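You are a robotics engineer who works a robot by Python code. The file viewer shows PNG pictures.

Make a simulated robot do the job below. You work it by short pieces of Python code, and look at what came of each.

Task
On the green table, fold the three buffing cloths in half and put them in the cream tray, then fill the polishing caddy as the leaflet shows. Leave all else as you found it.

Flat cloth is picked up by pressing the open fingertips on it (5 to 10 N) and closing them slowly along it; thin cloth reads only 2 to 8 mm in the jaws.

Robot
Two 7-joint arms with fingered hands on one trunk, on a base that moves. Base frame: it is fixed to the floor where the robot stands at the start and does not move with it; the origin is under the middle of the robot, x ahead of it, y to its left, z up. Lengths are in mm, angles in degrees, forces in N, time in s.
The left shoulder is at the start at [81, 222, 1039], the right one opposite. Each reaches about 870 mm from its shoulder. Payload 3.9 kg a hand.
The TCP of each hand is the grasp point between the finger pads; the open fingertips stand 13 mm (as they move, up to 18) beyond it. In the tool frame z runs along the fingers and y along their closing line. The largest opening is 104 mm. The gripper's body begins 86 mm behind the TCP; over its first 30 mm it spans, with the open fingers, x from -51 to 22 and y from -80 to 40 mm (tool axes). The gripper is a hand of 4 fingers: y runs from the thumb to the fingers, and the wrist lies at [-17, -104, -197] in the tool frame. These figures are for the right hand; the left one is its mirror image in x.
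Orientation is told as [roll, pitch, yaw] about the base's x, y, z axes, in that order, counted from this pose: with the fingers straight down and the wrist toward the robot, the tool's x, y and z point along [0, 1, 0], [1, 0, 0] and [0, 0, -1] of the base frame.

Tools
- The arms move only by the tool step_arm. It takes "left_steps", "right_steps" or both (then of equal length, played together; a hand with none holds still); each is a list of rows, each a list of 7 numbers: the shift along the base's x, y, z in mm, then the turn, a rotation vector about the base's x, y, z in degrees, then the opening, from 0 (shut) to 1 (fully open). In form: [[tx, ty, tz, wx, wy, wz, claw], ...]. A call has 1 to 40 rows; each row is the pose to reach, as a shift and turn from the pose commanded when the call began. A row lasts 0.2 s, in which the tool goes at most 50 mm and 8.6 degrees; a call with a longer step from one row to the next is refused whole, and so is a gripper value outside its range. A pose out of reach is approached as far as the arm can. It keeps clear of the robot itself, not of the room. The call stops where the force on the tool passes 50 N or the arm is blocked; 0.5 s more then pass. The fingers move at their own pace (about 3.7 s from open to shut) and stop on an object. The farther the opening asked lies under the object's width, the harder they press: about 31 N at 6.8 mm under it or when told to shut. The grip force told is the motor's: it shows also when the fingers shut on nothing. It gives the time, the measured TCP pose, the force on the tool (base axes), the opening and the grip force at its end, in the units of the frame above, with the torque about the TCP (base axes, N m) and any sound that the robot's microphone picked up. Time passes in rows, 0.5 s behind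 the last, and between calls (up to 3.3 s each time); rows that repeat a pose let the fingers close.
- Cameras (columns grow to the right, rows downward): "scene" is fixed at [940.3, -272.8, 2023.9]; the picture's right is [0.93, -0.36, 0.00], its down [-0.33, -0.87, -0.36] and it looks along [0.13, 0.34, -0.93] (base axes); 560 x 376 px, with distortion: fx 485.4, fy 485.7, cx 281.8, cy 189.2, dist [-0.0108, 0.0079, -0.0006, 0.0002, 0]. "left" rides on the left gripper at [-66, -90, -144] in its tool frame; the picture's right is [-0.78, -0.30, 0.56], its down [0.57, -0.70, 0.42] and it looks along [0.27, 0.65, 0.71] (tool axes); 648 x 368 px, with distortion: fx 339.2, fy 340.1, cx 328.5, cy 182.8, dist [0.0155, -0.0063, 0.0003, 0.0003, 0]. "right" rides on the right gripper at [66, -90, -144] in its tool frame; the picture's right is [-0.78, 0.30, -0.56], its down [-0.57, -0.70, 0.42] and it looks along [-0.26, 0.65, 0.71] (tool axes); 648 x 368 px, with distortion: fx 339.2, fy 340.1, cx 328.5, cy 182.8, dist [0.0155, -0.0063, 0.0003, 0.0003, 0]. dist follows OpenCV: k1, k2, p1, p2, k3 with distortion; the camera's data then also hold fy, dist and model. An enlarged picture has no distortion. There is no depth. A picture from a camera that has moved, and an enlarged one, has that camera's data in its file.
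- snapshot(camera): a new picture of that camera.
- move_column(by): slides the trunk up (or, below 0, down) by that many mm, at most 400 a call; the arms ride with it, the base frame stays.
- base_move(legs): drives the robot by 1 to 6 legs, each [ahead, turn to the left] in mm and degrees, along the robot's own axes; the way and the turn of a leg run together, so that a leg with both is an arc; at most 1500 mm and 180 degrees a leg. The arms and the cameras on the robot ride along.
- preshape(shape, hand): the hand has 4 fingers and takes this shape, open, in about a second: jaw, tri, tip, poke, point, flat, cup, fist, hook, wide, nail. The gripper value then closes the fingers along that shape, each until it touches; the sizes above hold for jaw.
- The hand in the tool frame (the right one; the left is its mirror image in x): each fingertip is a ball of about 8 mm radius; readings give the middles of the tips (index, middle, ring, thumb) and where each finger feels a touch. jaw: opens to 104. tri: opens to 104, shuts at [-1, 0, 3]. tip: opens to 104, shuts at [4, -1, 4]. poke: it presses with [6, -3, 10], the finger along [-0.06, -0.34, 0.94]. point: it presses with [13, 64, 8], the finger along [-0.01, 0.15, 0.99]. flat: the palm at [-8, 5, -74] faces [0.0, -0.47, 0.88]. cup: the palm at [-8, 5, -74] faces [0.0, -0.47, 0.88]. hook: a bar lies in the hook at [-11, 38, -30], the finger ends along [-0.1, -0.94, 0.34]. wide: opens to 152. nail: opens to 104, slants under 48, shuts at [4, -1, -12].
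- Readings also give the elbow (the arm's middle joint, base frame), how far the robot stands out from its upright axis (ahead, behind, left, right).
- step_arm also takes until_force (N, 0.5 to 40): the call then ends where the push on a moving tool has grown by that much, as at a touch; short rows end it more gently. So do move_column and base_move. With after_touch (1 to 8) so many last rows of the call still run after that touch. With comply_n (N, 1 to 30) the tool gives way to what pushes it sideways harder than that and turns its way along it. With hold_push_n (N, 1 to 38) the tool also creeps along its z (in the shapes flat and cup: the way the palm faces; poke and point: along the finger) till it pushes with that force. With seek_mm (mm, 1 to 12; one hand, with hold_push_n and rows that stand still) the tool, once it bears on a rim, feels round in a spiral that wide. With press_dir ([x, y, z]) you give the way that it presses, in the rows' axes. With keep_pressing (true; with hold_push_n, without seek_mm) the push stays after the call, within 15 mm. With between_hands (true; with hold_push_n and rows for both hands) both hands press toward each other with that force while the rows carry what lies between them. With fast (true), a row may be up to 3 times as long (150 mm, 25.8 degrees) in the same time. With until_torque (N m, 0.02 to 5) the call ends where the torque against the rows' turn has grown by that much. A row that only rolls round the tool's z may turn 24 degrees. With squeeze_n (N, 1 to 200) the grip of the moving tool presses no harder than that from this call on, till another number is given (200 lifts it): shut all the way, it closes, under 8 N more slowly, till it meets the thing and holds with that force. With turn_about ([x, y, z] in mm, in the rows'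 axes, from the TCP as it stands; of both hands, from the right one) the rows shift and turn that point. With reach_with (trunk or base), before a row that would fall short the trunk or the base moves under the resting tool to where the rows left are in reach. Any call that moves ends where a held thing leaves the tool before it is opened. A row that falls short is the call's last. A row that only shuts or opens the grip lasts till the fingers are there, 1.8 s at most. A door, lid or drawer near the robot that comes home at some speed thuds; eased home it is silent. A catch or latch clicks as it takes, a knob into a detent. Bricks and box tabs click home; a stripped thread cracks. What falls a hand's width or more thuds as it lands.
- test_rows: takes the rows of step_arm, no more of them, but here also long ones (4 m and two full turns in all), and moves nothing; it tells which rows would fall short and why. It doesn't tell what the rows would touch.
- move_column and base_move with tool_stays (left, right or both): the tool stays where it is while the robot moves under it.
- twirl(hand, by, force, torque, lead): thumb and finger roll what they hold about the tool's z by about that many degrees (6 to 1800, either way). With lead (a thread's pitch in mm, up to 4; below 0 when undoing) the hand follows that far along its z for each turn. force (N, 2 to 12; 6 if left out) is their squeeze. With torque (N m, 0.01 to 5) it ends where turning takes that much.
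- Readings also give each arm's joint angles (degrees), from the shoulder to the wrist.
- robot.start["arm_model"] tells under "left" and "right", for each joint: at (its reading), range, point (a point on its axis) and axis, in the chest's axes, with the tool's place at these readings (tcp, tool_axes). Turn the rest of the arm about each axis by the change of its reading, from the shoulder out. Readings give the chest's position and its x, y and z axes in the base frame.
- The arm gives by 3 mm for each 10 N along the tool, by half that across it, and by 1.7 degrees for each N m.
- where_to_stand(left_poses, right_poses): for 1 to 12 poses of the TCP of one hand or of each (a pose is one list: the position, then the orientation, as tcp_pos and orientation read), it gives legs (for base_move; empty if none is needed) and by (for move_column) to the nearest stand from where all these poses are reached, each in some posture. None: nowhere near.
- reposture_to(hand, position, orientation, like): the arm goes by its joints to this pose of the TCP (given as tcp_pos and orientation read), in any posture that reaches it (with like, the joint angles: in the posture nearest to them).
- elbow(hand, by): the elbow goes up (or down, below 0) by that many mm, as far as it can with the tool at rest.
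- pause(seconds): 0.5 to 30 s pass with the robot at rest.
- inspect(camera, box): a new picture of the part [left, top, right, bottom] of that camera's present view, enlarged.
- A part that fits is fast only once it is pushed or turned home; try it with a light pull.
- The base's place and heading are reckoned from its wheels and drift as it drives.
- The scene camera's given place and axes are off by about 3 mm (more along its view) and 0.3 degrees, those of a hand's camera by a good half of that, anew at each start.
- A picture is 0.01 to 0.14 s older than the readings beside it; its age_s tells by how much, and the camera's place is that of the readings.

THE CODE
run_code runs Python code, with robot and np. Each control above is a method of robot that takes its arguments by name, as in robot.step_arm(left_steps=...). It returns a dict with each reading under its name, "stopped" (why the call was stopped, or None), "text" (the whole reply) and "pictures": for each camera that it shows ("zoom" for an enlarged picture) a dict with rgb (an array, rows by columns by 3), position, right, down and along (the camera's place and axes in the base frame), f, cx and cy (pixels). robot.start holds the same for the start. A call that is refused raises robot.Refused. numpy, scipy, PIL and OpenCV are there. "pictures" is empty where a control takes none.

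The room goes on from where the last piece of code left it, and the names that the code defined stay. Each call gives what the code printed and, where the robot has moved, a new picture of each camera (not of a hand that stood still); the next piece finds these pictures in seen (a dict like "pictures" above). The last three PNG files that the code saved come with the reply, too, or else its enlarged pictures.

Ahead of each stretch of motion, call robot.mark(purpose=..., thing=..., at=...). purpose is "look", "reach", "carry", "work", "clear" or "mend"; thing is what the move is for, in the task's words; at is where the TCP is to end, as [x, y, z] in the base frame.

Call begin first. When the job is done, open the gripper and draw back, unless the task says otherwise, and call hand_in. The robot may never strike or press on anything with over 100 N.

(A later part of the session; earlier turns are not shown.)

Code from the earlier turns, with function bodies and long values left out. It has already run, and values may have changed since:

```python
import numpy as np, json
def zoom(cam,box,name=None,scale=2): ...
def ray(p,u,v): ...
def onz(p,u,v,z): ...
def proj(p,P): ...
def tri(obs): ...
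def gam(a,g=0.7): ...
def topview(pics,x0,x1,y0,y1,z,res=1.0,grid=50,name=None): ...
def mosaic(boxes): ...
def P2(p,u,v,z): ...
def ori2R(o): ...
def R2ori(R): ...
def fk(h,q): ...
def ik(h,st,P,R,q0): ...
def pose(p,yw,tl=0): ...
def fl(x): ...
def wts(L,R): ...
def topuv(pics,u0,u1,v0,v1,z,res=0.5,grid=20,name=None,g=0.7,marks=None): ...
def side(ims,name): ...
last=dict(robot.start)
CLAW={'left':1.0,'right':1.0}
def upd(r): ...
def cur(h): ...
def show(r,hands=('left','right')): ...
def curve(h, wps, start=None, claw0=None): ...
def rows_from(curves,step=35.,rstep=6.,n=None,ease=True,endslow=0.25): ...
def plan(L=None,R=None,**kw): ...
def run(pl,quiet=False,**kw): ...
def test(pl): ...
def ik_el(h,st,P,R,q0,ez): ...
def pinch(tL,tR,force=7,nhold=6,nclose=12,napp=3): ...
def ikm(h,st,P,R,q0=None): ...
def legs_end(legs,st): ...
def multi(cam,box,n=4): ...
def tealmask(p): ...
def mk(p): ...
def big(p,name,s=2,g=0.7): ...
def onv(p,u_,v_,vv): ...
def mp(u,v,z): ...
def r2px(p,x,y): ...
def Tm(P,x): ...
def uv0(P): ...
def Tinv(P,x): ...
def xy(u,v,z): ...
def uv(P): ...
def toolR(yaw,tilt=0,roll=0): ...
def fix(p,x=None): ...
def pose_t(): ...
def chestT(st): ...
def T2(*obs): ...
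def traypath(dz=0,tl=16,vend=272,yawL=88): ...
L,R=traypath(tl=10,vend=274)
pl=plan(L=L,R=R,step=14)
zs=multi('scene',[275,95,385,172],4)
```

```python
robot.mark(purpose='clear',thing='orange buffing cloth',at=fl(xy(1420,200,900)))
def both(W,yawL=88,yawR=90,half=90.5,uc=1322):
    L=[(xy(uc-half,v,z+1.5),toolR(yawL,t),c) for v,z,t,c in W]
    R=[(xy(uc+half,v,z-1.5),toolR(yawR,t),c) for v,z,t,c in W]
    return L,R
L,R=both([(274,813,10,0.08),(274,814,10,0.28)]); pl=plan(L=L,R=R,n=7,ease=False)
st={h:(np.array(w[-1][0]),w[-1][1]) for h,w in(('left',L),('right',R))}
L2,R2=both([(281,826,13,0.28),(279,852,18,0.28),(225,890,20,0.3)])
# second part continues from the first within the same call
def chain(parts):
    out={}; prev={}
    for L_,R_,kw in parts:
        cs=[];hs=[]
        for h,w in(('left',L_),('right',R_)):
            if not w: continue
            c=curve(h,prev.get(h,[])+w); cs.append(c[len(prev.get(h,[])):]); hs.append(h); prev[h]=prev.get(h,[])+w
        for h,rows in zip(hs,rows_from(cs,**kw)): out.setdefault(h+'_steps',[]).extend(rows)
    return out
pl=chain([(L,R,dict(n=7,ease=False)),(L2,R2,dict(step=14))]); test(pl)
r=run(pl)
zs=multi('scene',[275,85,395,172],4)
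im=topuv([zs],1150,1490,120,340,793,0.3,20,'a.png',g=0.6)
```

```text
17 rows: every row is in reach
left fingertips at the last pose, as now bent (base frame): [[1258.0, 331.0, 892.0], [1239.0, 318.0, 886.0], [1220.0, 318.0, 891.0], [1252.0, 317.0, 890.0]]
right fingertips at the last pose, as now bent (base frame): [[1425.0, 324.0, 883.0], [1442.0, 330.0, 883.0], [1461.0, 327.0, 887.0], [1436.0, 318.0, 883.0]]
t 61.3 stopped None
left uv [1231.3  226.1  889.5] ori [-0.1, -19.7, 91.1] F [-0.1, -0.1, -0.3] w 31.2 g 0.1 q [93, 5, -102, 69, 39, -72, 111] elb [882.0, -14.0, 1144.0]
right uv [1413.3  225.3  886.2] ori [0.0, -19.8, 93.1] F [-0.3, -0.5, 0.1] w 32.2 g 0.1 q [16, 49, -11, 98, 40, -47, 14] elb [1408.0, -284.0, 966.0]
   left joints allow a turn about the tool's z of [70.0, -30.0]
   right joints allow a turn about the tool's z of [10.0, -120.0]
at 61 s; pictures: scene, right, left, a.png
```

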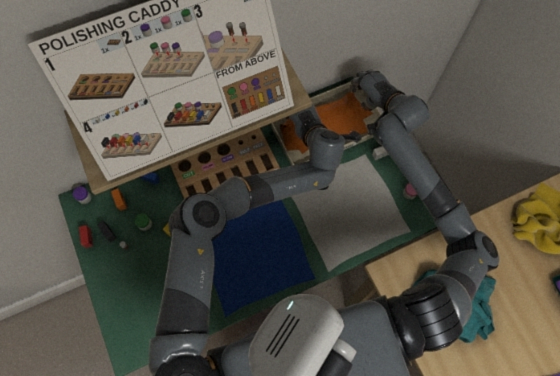

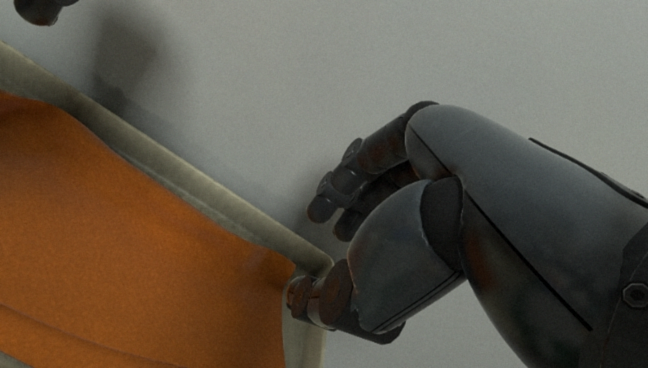

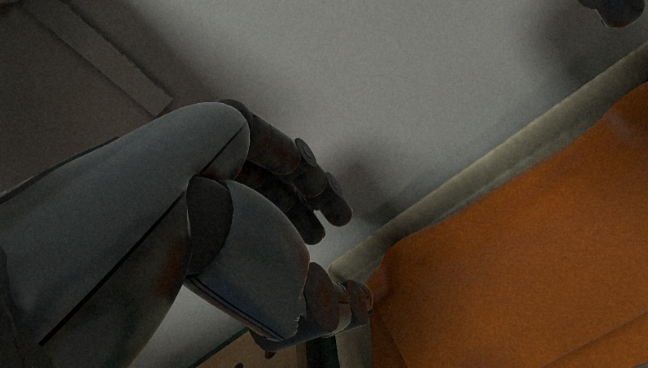

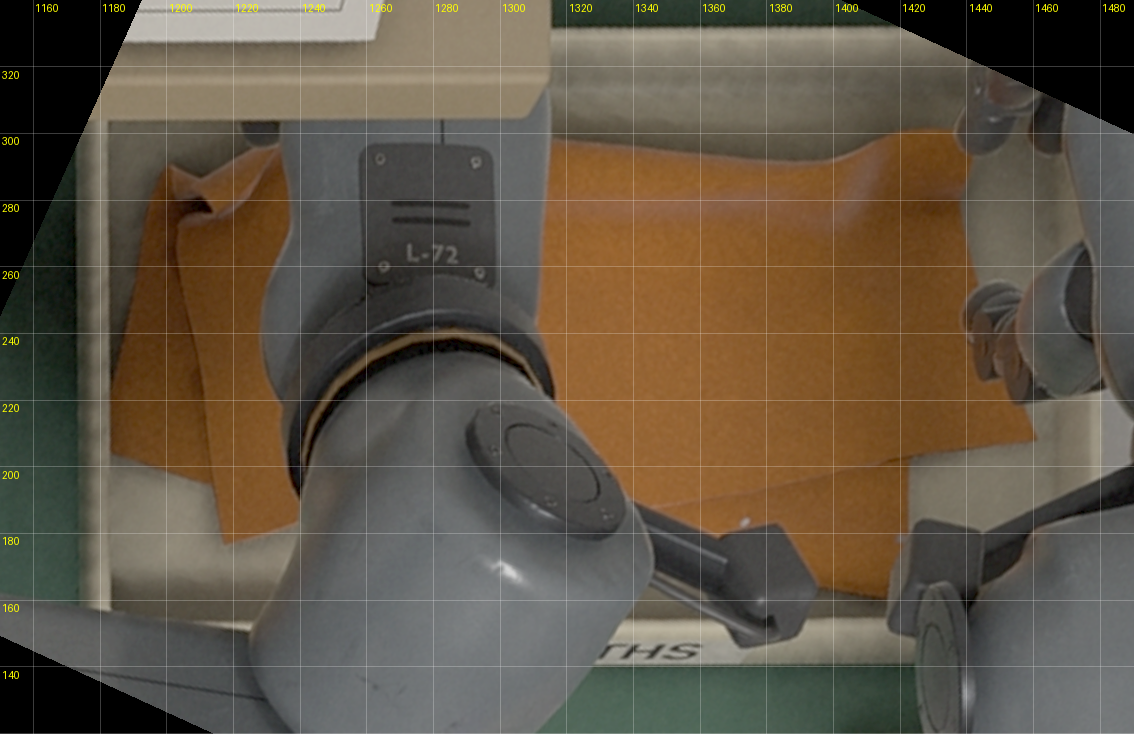

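```python
L7=fix(seen['left']);R7=fix(seen['right'])
side([topuv([p],1150,1490,140,340,793,0.45,20,g=0.55) for p in (L7,R7)],'a.png')
print('left ridge/top edge etc')
pl=plan(L=[(xy(1236,218,850),toolR(92,8),0.36),(xy(1238,213,818),toolR(94,2),0.35)],R=[(xy(1418,230,847),toolR(94,8),0.36),(xy(1420,233,815),toolR(96,2),0.35)],step=16)
test(pl)
```

```text
left ridge/top edge etc
7 rows: every row is in reach
left fingertips at the last pose, as now bent (base frame): [[1264.0, 326.0, 815.0], [1244.0, 325.0, 815.0], [1224.0, 321.0, 819.0], [1260.0, 279.0, 814.0]]
right fingertips at the last pose, as now bent (base frame): [[1425.0, 354.0, 812.0], [1445.0, 358.0, 812.0], [1466.0, 361.0, 816.0], [1442.0, 309.0, 811.0]]
at 61 s; pictures: scene, a.png
```

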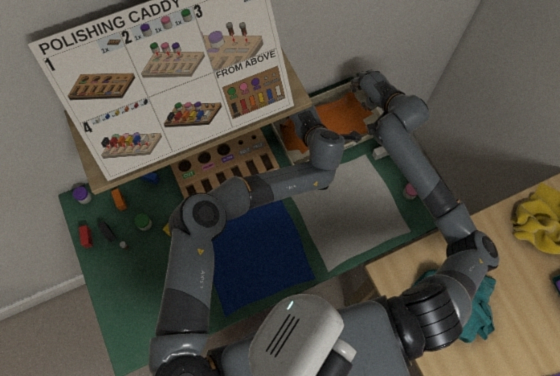

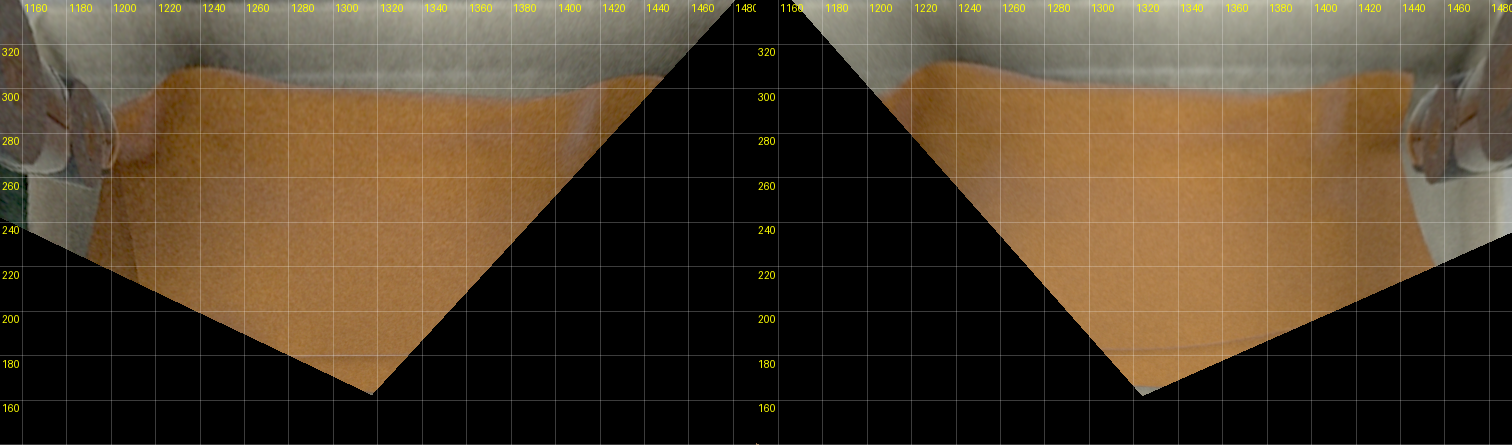

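```python
robot.mark(purpose='mend',thing='orange buffing cloth',at=fl(xy(1420,229,805)))
pl=plan(L=[(xy(1236,214,850),toolR(92,8),0.36),(xy(1238,208,819),toolR(94,2),0.35)],R=[(xy(1418,228,847),toolR(94,8),0.36),(xy(1420,229,816),toolR(96,2),0.35)],step=16)
r=run(pl)
def tips(h):
    p,Rc=cur(h); return np.array([uv(p+Rc@np.array(t)) for t in last[h+'_fingertips']])
def handtop(z,name,u0=1150,u1=1490,v0=140,v1=340,res=0.45,g=0.55,hands=('left','right')):
    ps={h:robot.snapshot(camera=h)['pictures'][h] for h in hands}
    side([topuv([fix(ps[h])],u0,u1,v0,v1,z,res,20,g=g,marks=list(tips(h))) for h in hands],name); return ps
ps=handtop(795,'a.png'); print(tips('left'),tips('right'))
```

```text
t 63.1 stopped None
left uv [1238.3  207.7  819. ] ori [0.0, -2.2, 96.6] F [0.0, -0.2, -0.1] w 36.7 g 0.0 q [87, -6, -98, 50, 55, -68, 100] elb [917.0, -40.0, 1104.0]
right uv [1419.4  229.2  816. ] ori [-0.2, -2.0, 98.9] F [-0.1, 0.0, -0.1] w 37.7 g 0.1 q [29, 48, -20, 81, 53, -57, 1] elb [1403.0, -228.0, 989.0]
   left joints allow a turn about the tool's z of [60.0, 0.0]
   right joints allow a turn about the tool's z of [10.0, -50.0]
[[1246.3  234.3  816.7]
 [1226.1  233.6  816.1]
 [1204.6  232.1  820.5]
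 [1239.8  181.   815.2]] [[1407.8  254.1  813.1]
 [1428.4  255.9  813.3]
 [1448.3  258.1  816.6]
 [1422.4  202.1  811.9]]
at 63 s; pictures: scene, right, left, a.png
```

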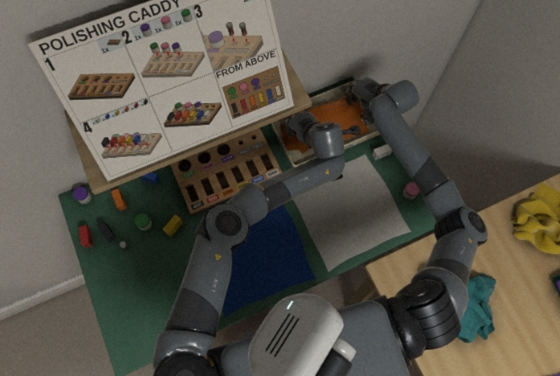

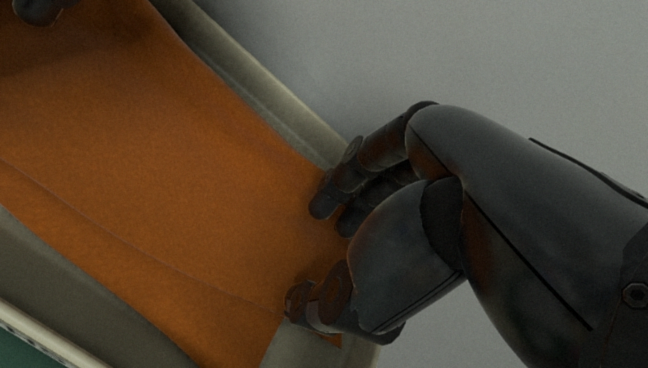

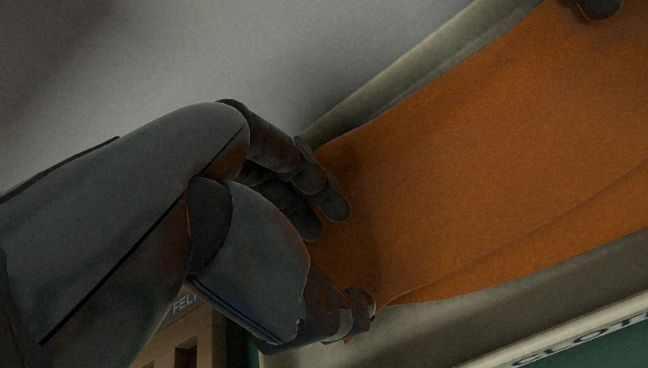

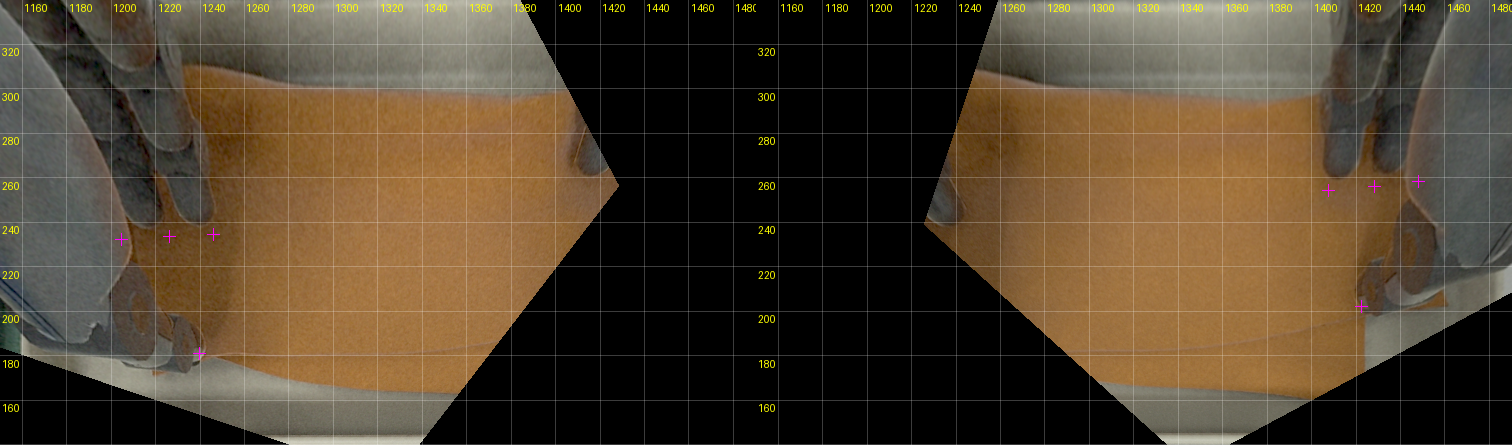

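```python
def pinch(tL,tR,force=6,nhold=5,nclose=10,napp=2):
    pl={}
    for h,t in(('left',tL),('right',tR)):
        p,Rc=cur(h); d=np.array(t)-p; c=CLAW[h]
        rows=[list(d*f)+[0,0,0,c] for f in np.sin(np.linspace(0,np.pi/2,napp+1))[1:]]
        rows+=[list(d)+[0,0,0,c]]*nhold
        rows+=[list(d)+[0,0,0,0]]*nclose
        pl[h+'_steps']=[fl(x) for x in rows]
    r=run(pl,hold_push_n=force); print(r['left_fingertips'],r['right_fingertips'])
    return r
r=pinch(xy(1238,212,810),xy(1420,231,807))
ps=handtop(795,'a.png')
```

```text
t 68.7 stopped None
left uv [1238.1  211.5  800.8] ori [-0.2, -2.4, 96.6] F [0.8, -0.2, 4.8] w 0.0 g 31.1 q [85, -8, -99, 44, 54, -65, 99] elb [925.0, -50.0, 1089.0]
right uv [1419.8  231.6  798.9] ori [-0.2, -2.5, 99.0] F [-1.0, -0.6, 6.7] w 4.6 g 31.4 q [29, 47, -21, 78, 53, -55, 0] elb [1397.0, -226.0, 984.0]
   left_mean force [0.53, -0.8, 5.32]
   right_mean force [-0.45, -0.44, 5.31]
   left joints allow a turn about the tool's z of [60.0, 0.0]
   right joints allow a turn about the tool's z of [10.0, -50.0]
[[-7.3, 0.9, 2.0], [11.3, 2.3, 3.3], [28.4, 0.9, 0.7], [0.5, -11.1, 2.5]] [[7.8, 12.1, 4.4], [-11.5, 9.1, 3.7], [-30.7, 5.2, -0.4], [1.1, -2.8, -0.2]]
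at 69 s; pictures: scene, right, left, a.png
```

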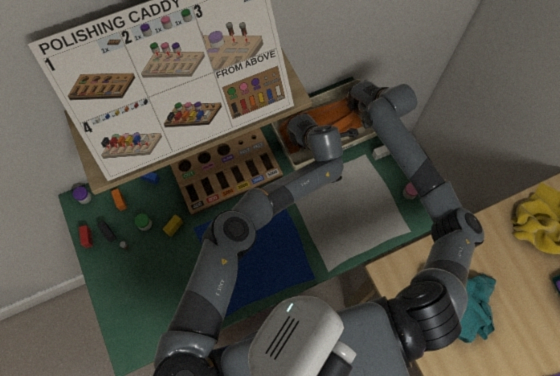

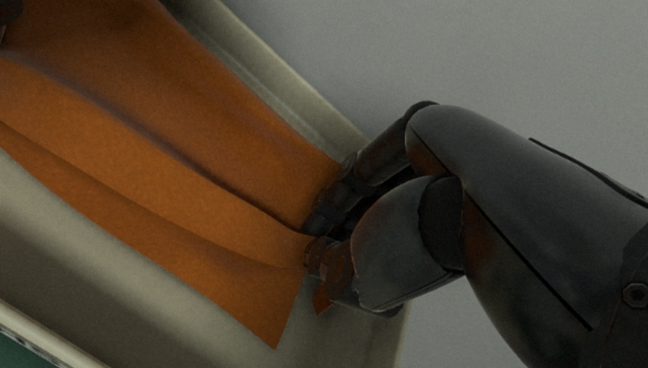

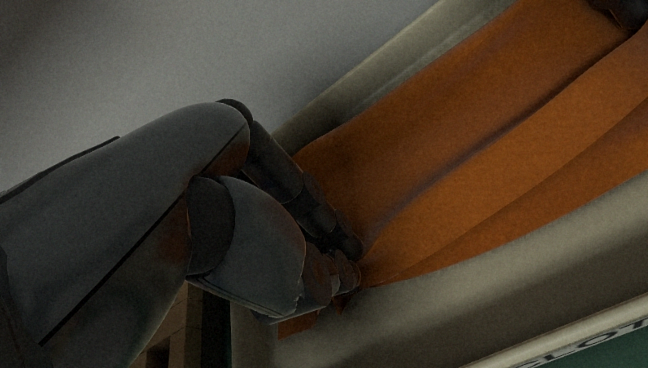

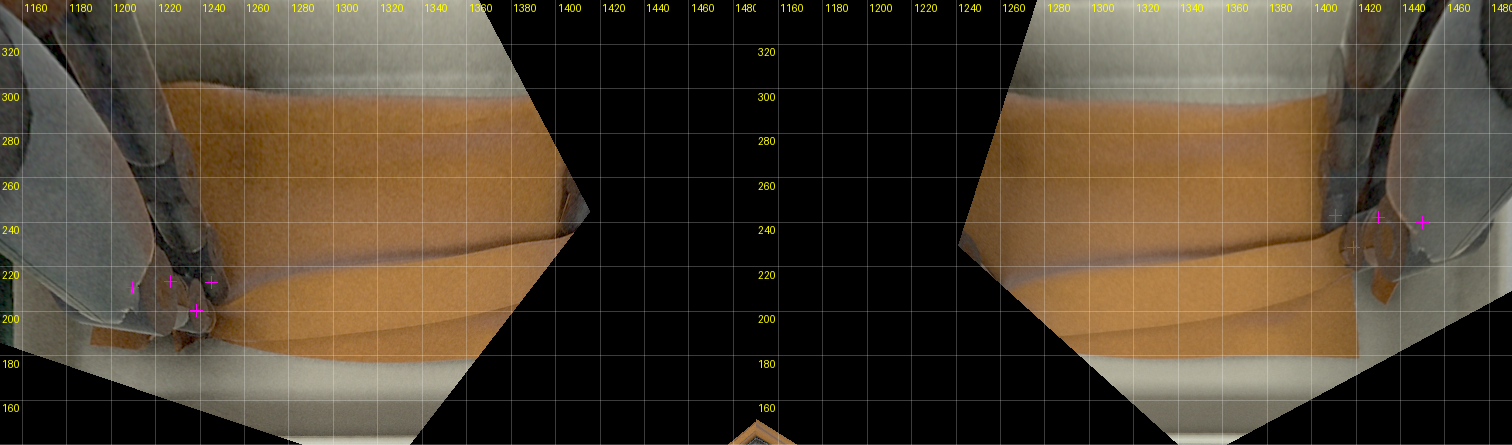

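```python
pl=plan(L=[(xy(1238,216,850),toolR(92,10),0)],R=[(xy(1419,232,847),toolR(94,10),0)],step=12)
r=run(pl)
zs=multi('scene',[275,85,395,172],3)
im=topuv([zs],1150,1490,120,340,793,0.3,20,'a.png',g=0.6)
```

```text
t 70.3 stopped None
left uv [1237.8  217.   846.4] ori [0.0, -9.8, 95.5] F [1.0, -0.2, -0.5] w 0.0 g 30.8 q [88, -2, -98, 56, 47, -70, 105] elb [906.0, -30.0, 1114.0]
right uv [1419.6  231.5  842.3] ori [-0.1, -9.3, 96.8] F [-0.5, -0.3, -0.3] w 4.3 g 31.2 q [24, 49, -16, 88, 50, -52, 5] elb [1408.0, -249.0, 982.0]
   left joints allow a turn about the tool's z of [70.0, -10.0]
   right joints allow a turn about the tool's z of [10.0, -70.0]
at 71 s; pictures: scene, right, left, a.png
```

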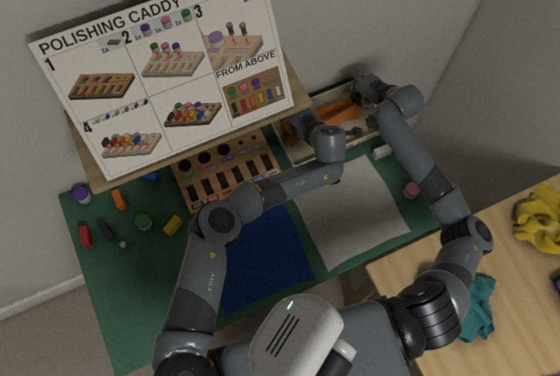

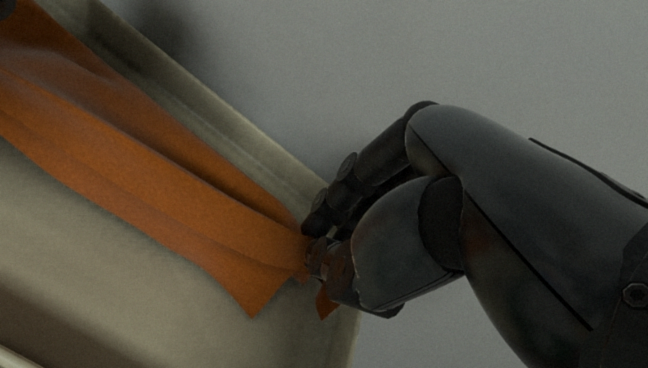

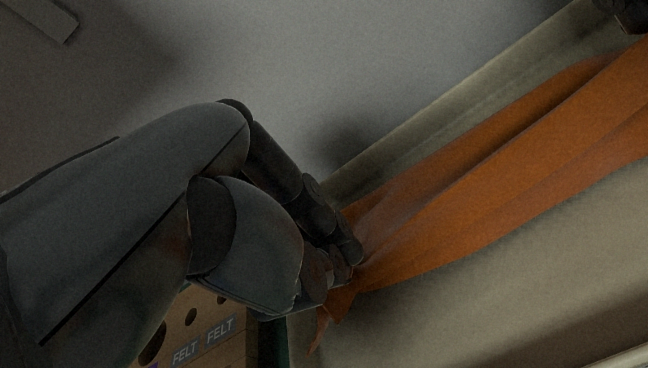

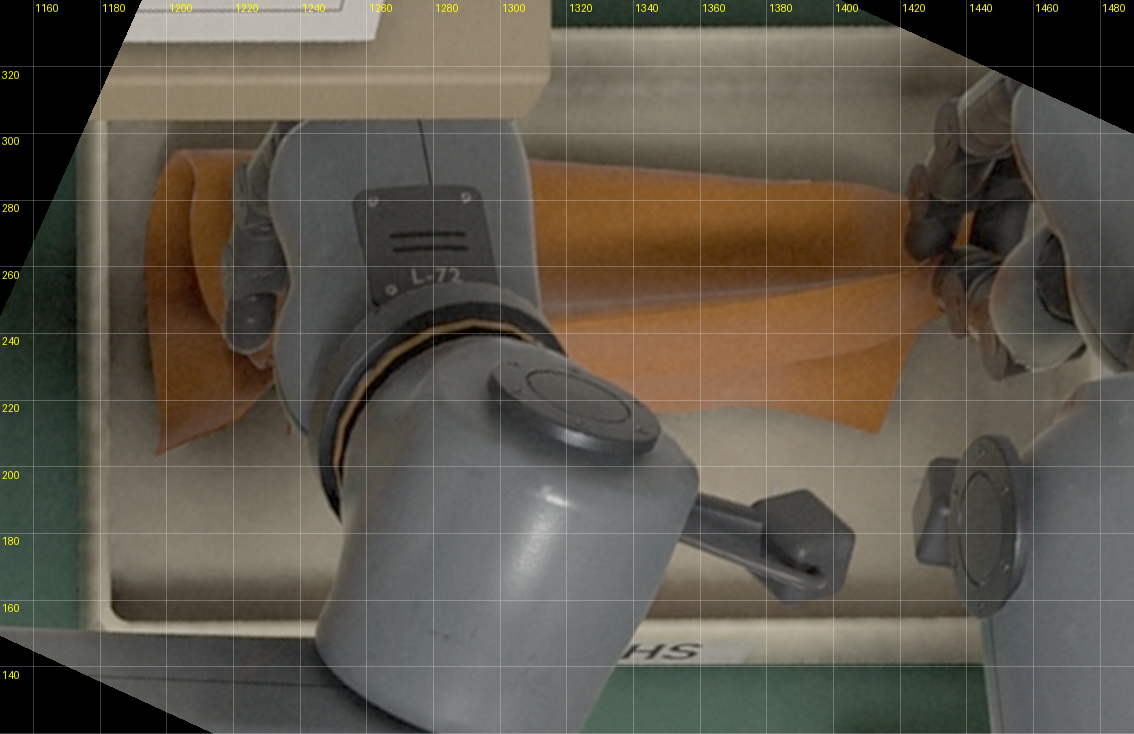

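```python
L=[(xy(1236,207,825),toolR(92,6),0),(xy(1234,203,806),toolR(92,3),0)]
R=[(xy(1417,226,822),toolR(94,6),0),(xy(1415,224,804),toolR(94,3),0)]
L1=[(xy(1234,203,806),toolR(92,3),0.3)];R1_=[(xy(1415,224,804),toolR(94,3),0.3)]
L2=[(xy(1234,199,818),toolR(92,5),0.33),(xy(1230,195,850),toolR(90,8),0.35)]
R2_=[(xy(1416,220,816),toolR(94,5),0.33),(xy(1424,215,848),toolR(92,8),0.35)]
pl=chain([(L,R,dict(step=12)),(L1,R1_,dict(n=7,ease=False)),(L2,R2_,dict(step=12))])
r=run(pl)
zs=multi('scene',[275,85,395,172],3)
im=topuv([zs],1150,1490,120,340,791,0.3,20,'a.png',g=0.6)
ps=handtop(791,'b.png')
```

```text
t 76.6 stopped None
left uv [1229.5  195.1  850.1] ori [0.1, -7.9, 92.8] F [0.4, -0.3, -0.4] w 36.0 g 0.1 q [89, 3, -97, 67, 46, -72, 106] elb [884.0, -16.0, 1124.0]
right uv [1424.6  215.2  848.2] ori [-0.1, -8.1, 95.2] F [-0.2, -0.3, -0.2] w 35.3 g 0.1 q [22, 51, -15, 91, 49, -55, 8] elb [1413.0, -263.0, 983.0]
   left joints allow a turn about the tool's z of [70.0, -20.0]
   right joints allow a turn about the tool's z of [20.0, -80.0]
at 77 s; pictures: scene, right, left, a.png, b.png
```

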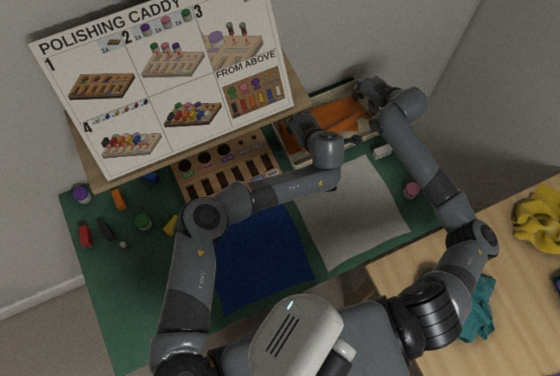

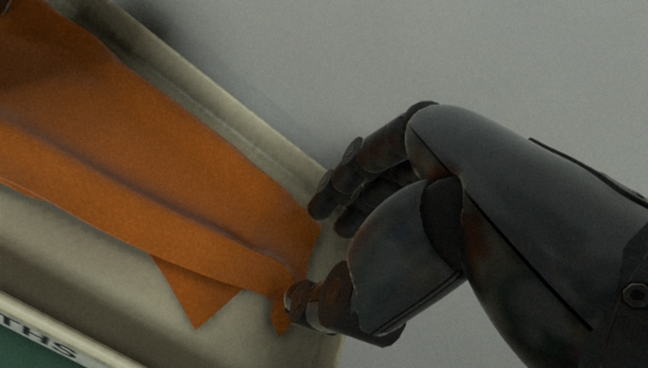

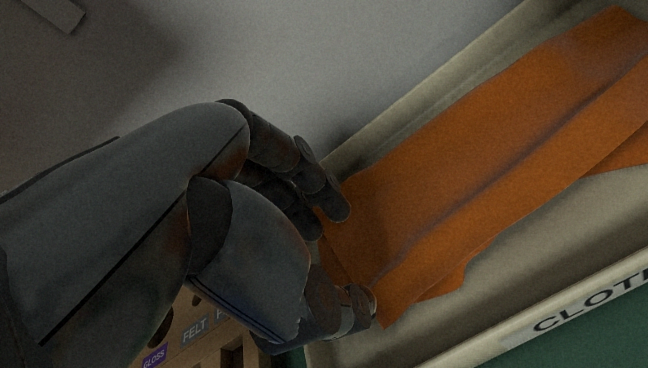

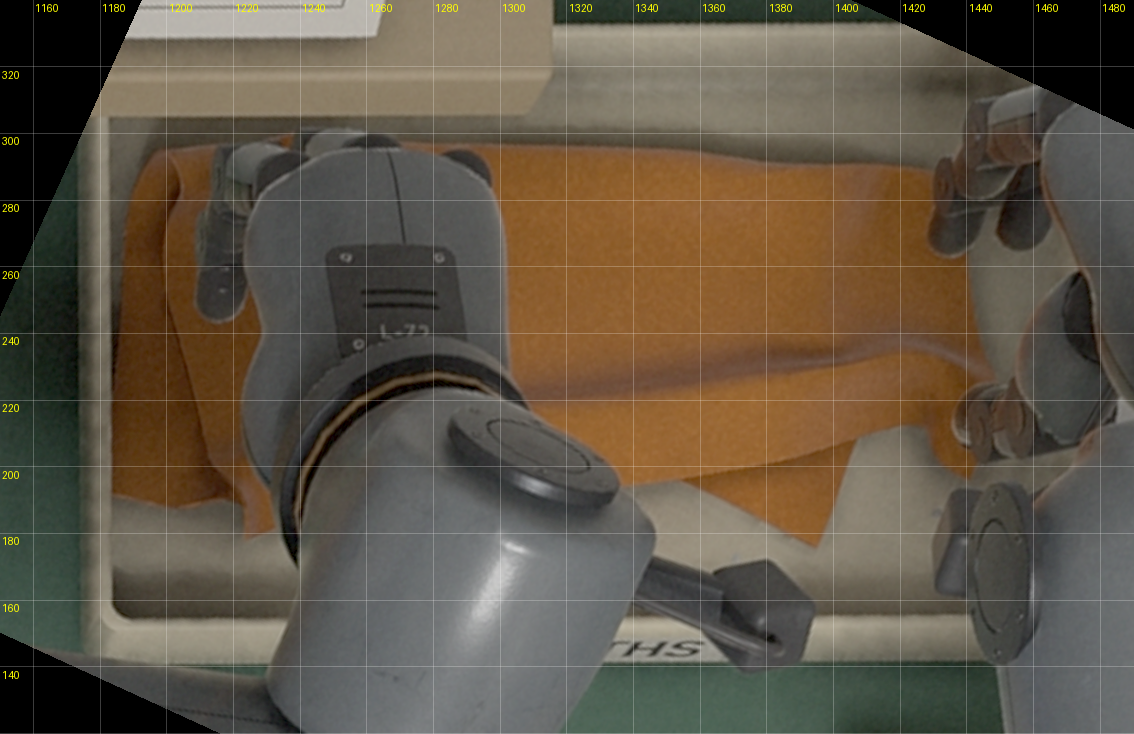

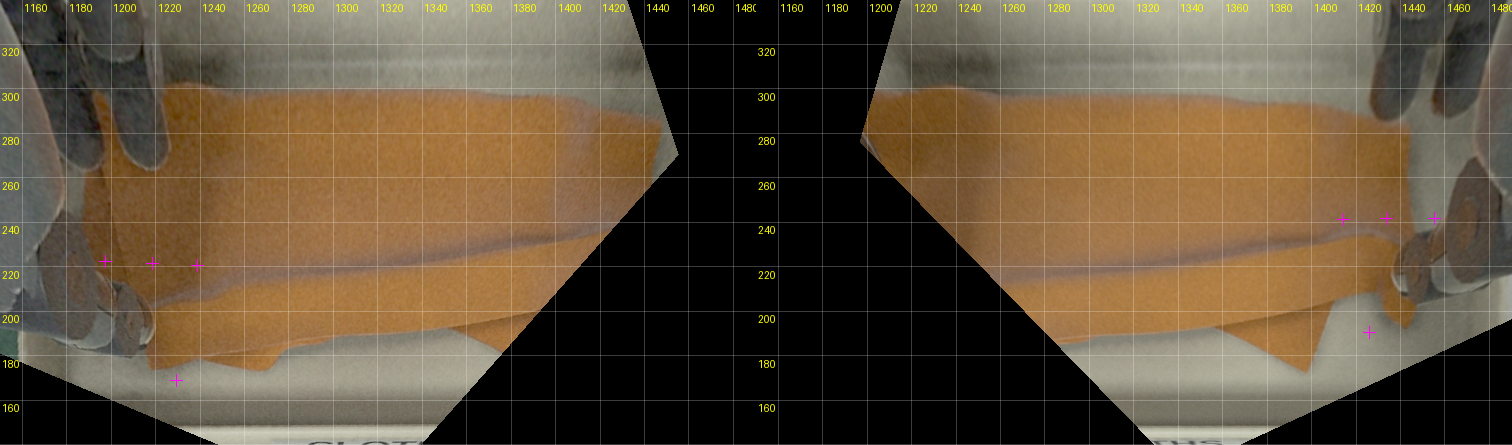

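```python
zr=zoom('right',[130,180,370,350],'a.png',scale=1.8)
zl_=zoom('left',[290,170,520,340],'b.png',scale=1.8)
topuv([fix(zr)],1340,1480,150,310,791,0.2,10,'c.png',g=0.55)
```

```text
at 77 s; pictures: a.png, b.png, c.png
```

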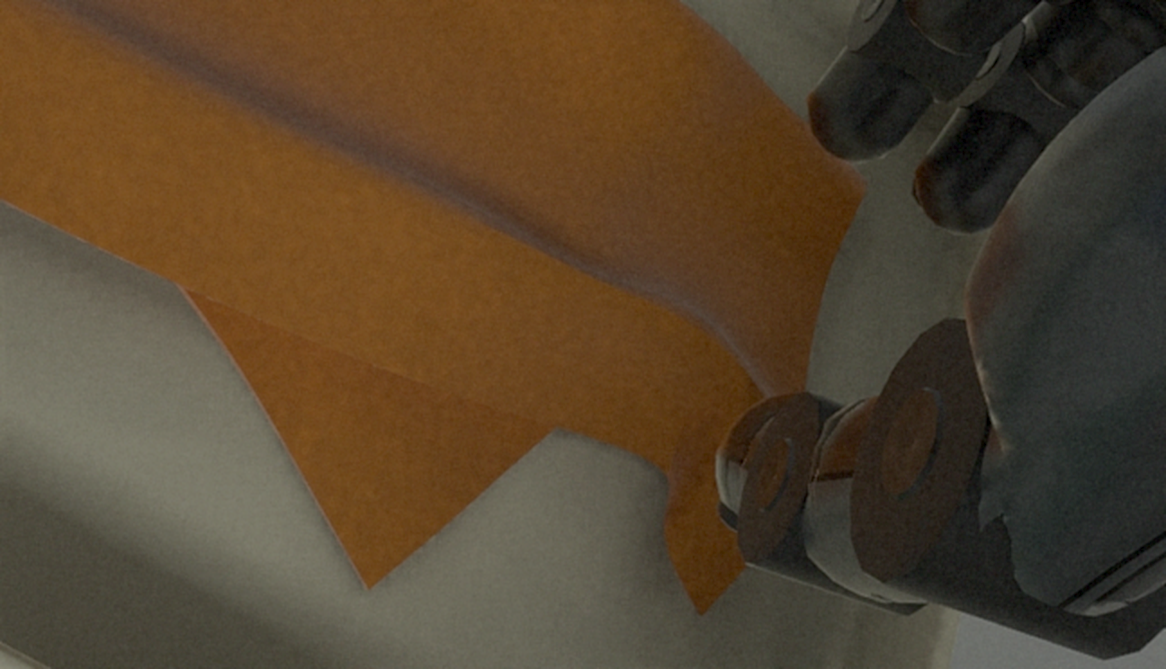

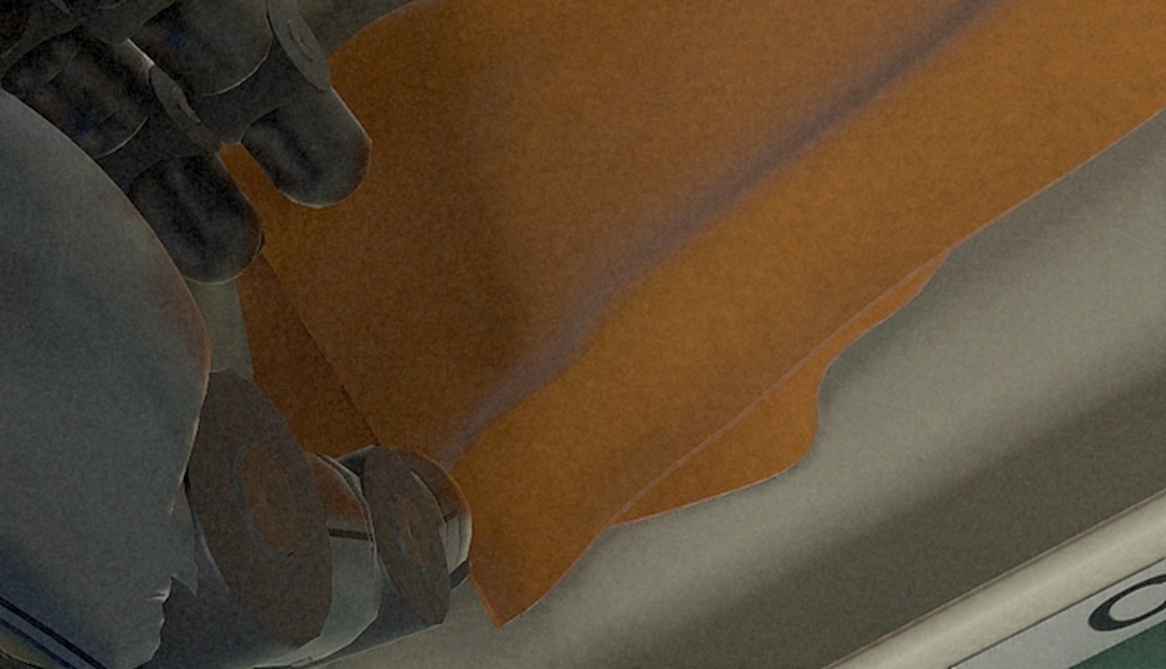

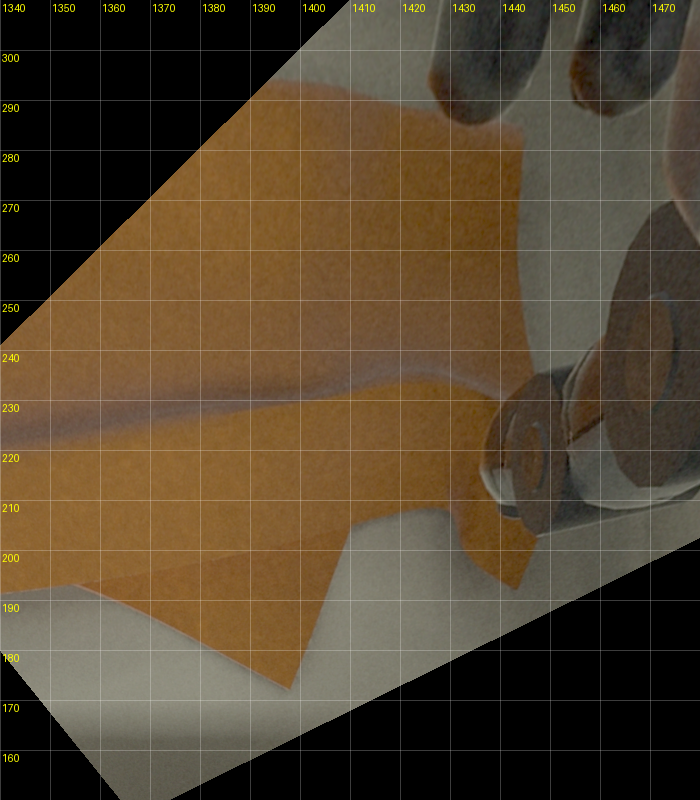

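```python
robot.mark(purpose='mend',thing='orange buffing cloth',at=fl(xy(1442,222,800)))
r=upd(robot.preshape(shape='tip',hand='right')); show(r,['right']); print(r['right_fingertips']); CLAW['right']=1.0
print(tips('right'))
```

```text
t 77.5 stopped None
right uv [1424.3  215.2  848. ] ori [-0.1, -8.0, 95.2] F [0.1, -0.2, -0.2] w 99.1 g 0.0 q [22, 51, -15, 91, 49, -55, 8] elb [1413.0, -263.0, 983.0]
[[12.5, 56.8, 2.7], [-11.2, -3.8, -42.8], [-30.2, -7.1, -50.9], [0.2, -59.6, 1.3]]
[[1409.5  271.3  853.2]
 [1435.8  205.9  889.9]
 [1454.9  202.3  897.5]
 [1426.4  156.4  838.4]]
at 78 s; pictures: scene, right
```

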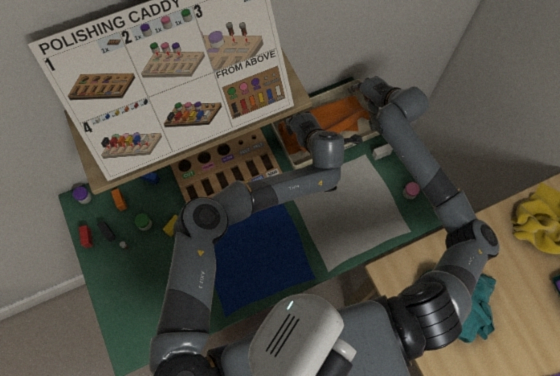

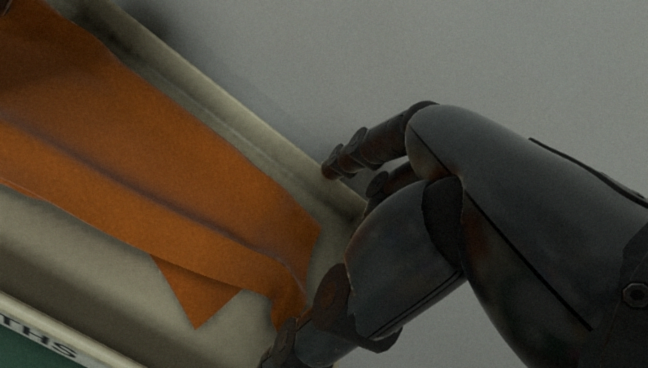

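```python
pl=chain([(None,[(xy(1440,222,838),toolR(88,4),0.28)],dict(n=12)),(None,[(xy(1442,224,812),toolR(87,2),0.28)],dict(n=4))])
r=run(pl); print(r['right_fingertips'],tips('right'))
zr=zoom('right',[170,130,410,350],'a.png',scale=1.8)
topuv([fix(zr)],1340,1480,150,310,791,0.2,10,'c.png',g=0.55,marks=list(tips('right')))
```

```text
t 81.1 stopped None
right uv [1442.2  224.2  812. ] ori [0.3, -2.4, 89.7] F [0.1, -0.1, -0.1] w 28.1 g 0.1 q [27, 48, -19, 81, 46, -57, 11] elb [1402.0, -236.0, 982.0]
   right joints allow a turn about the tool's z of [20.0, -60.0]
[[8.7, 21.4, 4.4], [-11.5, -2.9, -45.9], [-29.8, -6.9, -54.2], [-0.7, -23.5, 3.3]] [[1434.8  246.2  808.5]
 [1453.7  218.7  857.7]
 [1471.8  213.3  865.7]
 [1441.6  200.8  807.7]]
at 81 s; pictures: scene, right, a.png, c.png
```

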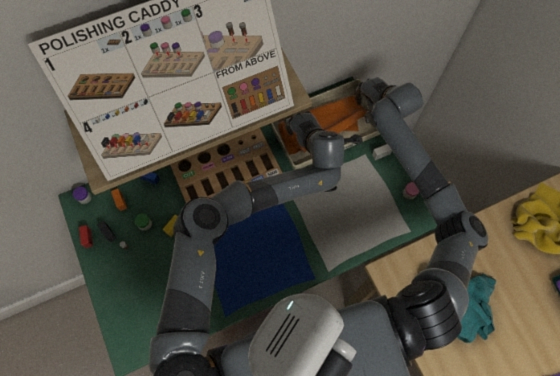

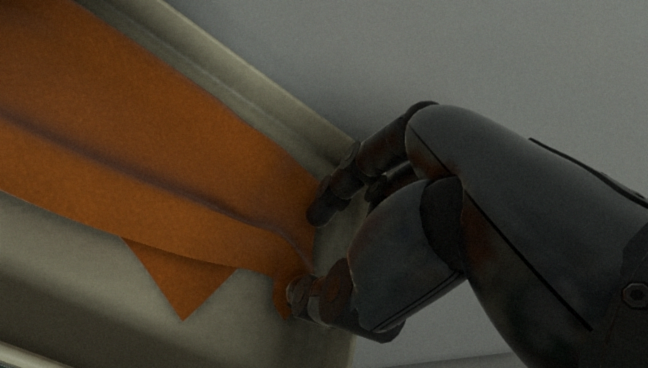

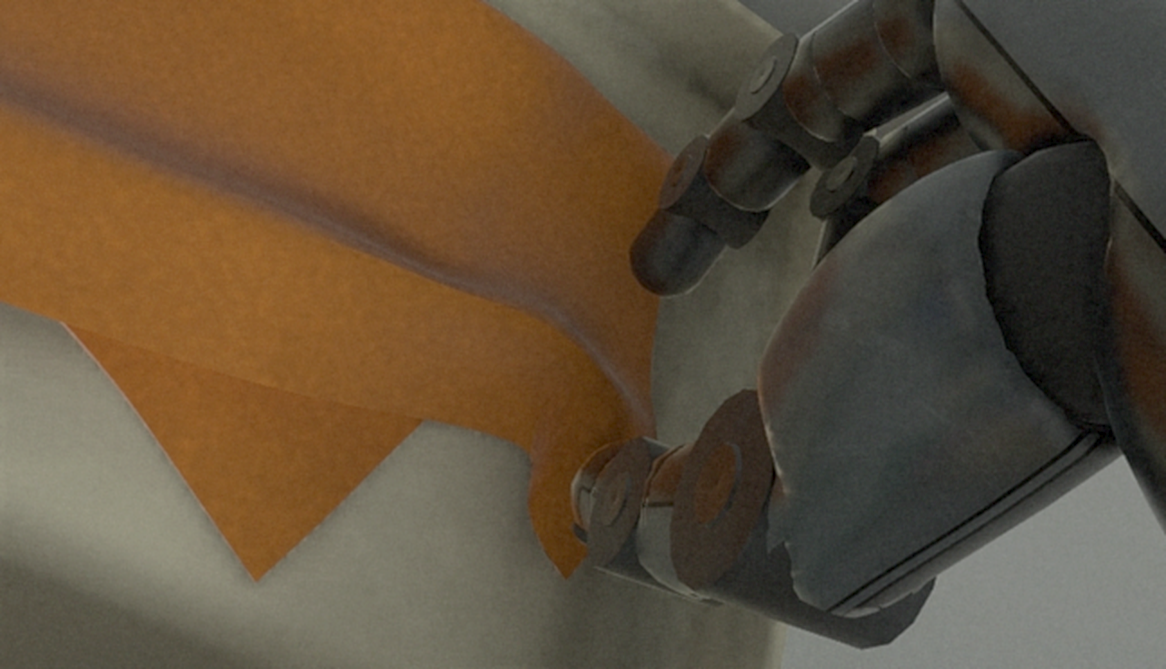

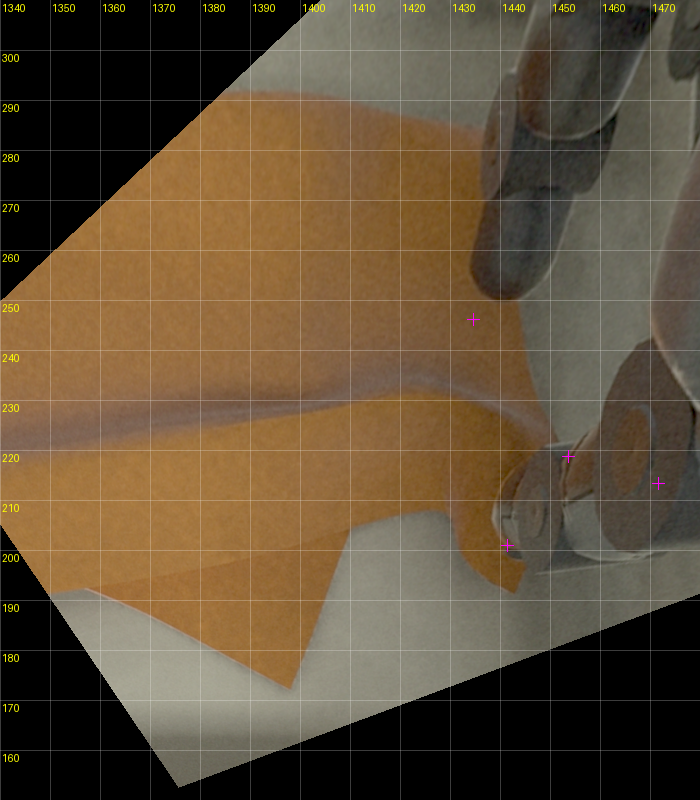

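```python
def pinch(tL=None,tR=None,force=6,nhold=4,nclose=9,napp=2):
    pl={}
    for h,t in(('left',tL),('right',tR)):
        if t is None: continue
        p,Rc=cur(h); d=np.array(t)-p; c=CLAW[h]
        rows=[list(d*f)+[0,0,0,c] for f in np.sin(np.linspace(0,np.pi/2,napp+1))[1:]]
        rows+=[list(d)+[0,0,0,c]]*nhold
        rows+=[list(d)+[0,0,0,0]]*nclose
        pl[h+'_steps']=[fl(x) for x in rows]
    r=run(pl,hold_push_n=force); print([r[k[:-6]+'_fingertips'] for k in pl])
    return r
r=pinch(tR=xy(1441.5,224,801),force=5)
r=run(plan(R=[(xy(1442,228,835),toolR(88,6),0)],step=12))
zr=zoom('right',[100,100,410,350],'a.png',scale=1.8)
```

```text
t 85.9 stopped None
right uv [1441.8  224.2  794.2] ori [0.3, -2.4, 89.7] F [0.1, 0.3, -0.1] w 0.0 g 31.1 q [26, 46, -20, 79, 45, -55, 10] elb [1398.0, -236.0, 977.0]
   left_mean force [0.06, -0.37, -0.31]
   right_mean force [0.2, 0.13, 2.89]
   right joints allow a turn about the tool's z of [30.0, -60.0]
[[[5.4, -13.7, -3.3], [-10.4, 0.6, -53.2], [-29.7, -4.6, -64.9], [-5.8, 7.7, -3.4]]]
t 87.6 stopped None
right uv [1441.8  227.7  835.4] ori [-0.3, -5.6, 90.7] F [0.0, -0.1, -0.3] w 2.6 g 2.9 q [26, 49, -17, 85, 46, -56, 10] elb [1407.0, -242.0, 984.0]
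   right joints allow a turn about the tool's z of [20.0, -60.0]
at 88 s; pictures: scene, right, a.png
```

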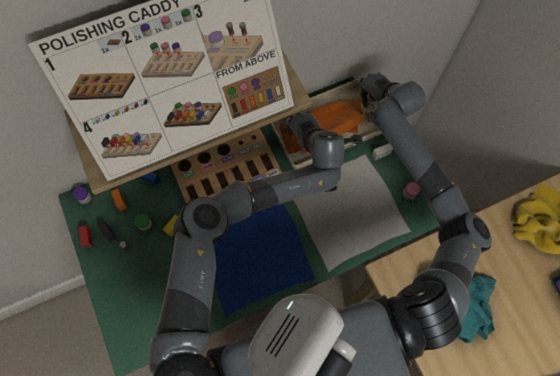

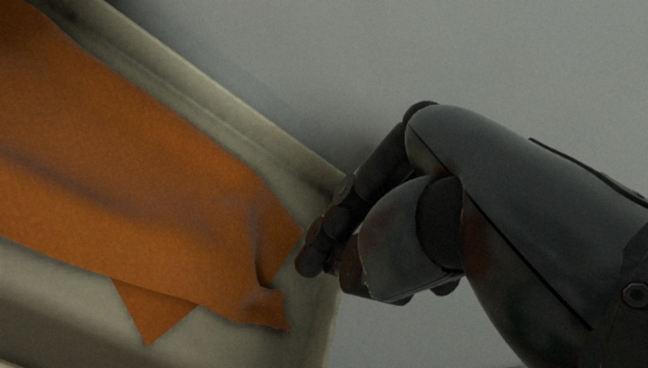

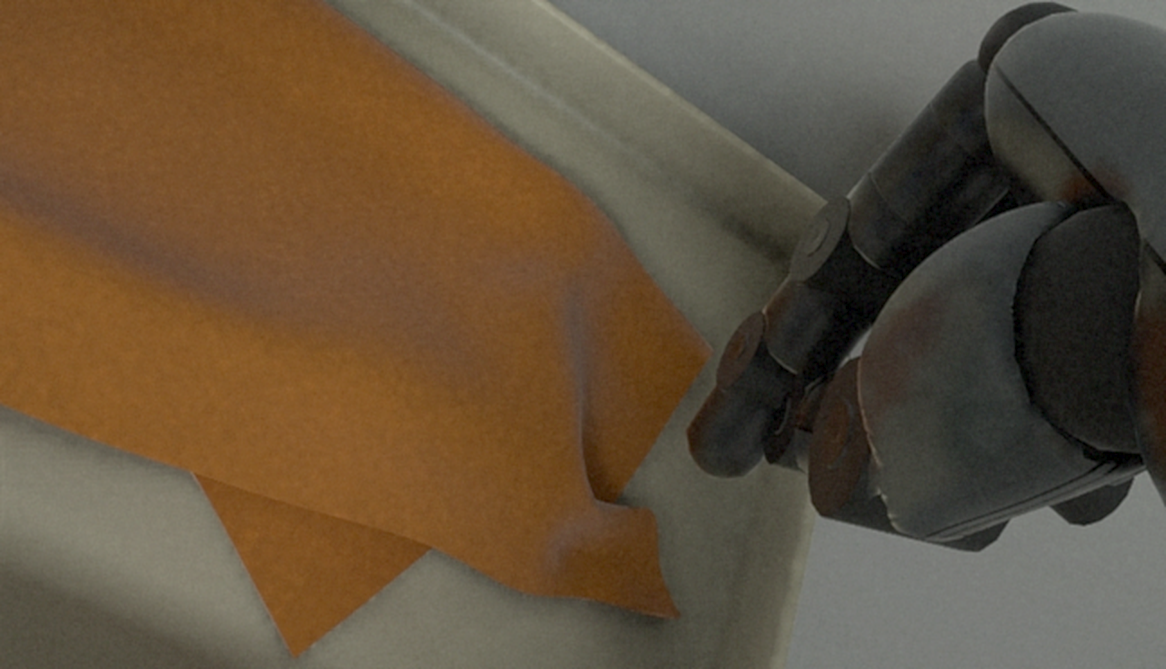

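```python
print(last['right_fingertips'])
pr=robot.snapshot(camera='right')['pictures']['right']
zs=multi('scene',[275,85,395,172],3)
im=topuv([zs],1150,1490,120,340,791,0.3,20,'a.png',g=0.6)
topuv([fix(pr),fix(zr)],1320,1490,150,320,791,0.2,10,'c.png',g=0.55)
```

```text
[[5.8, -10.0, -2.2], [-10.5, 0.9, -58.1], [-29.9, -4.2, -67.0], [-5.5, 4.9, -3.5]]
at 88 s; pictures: a.png, c.png
```

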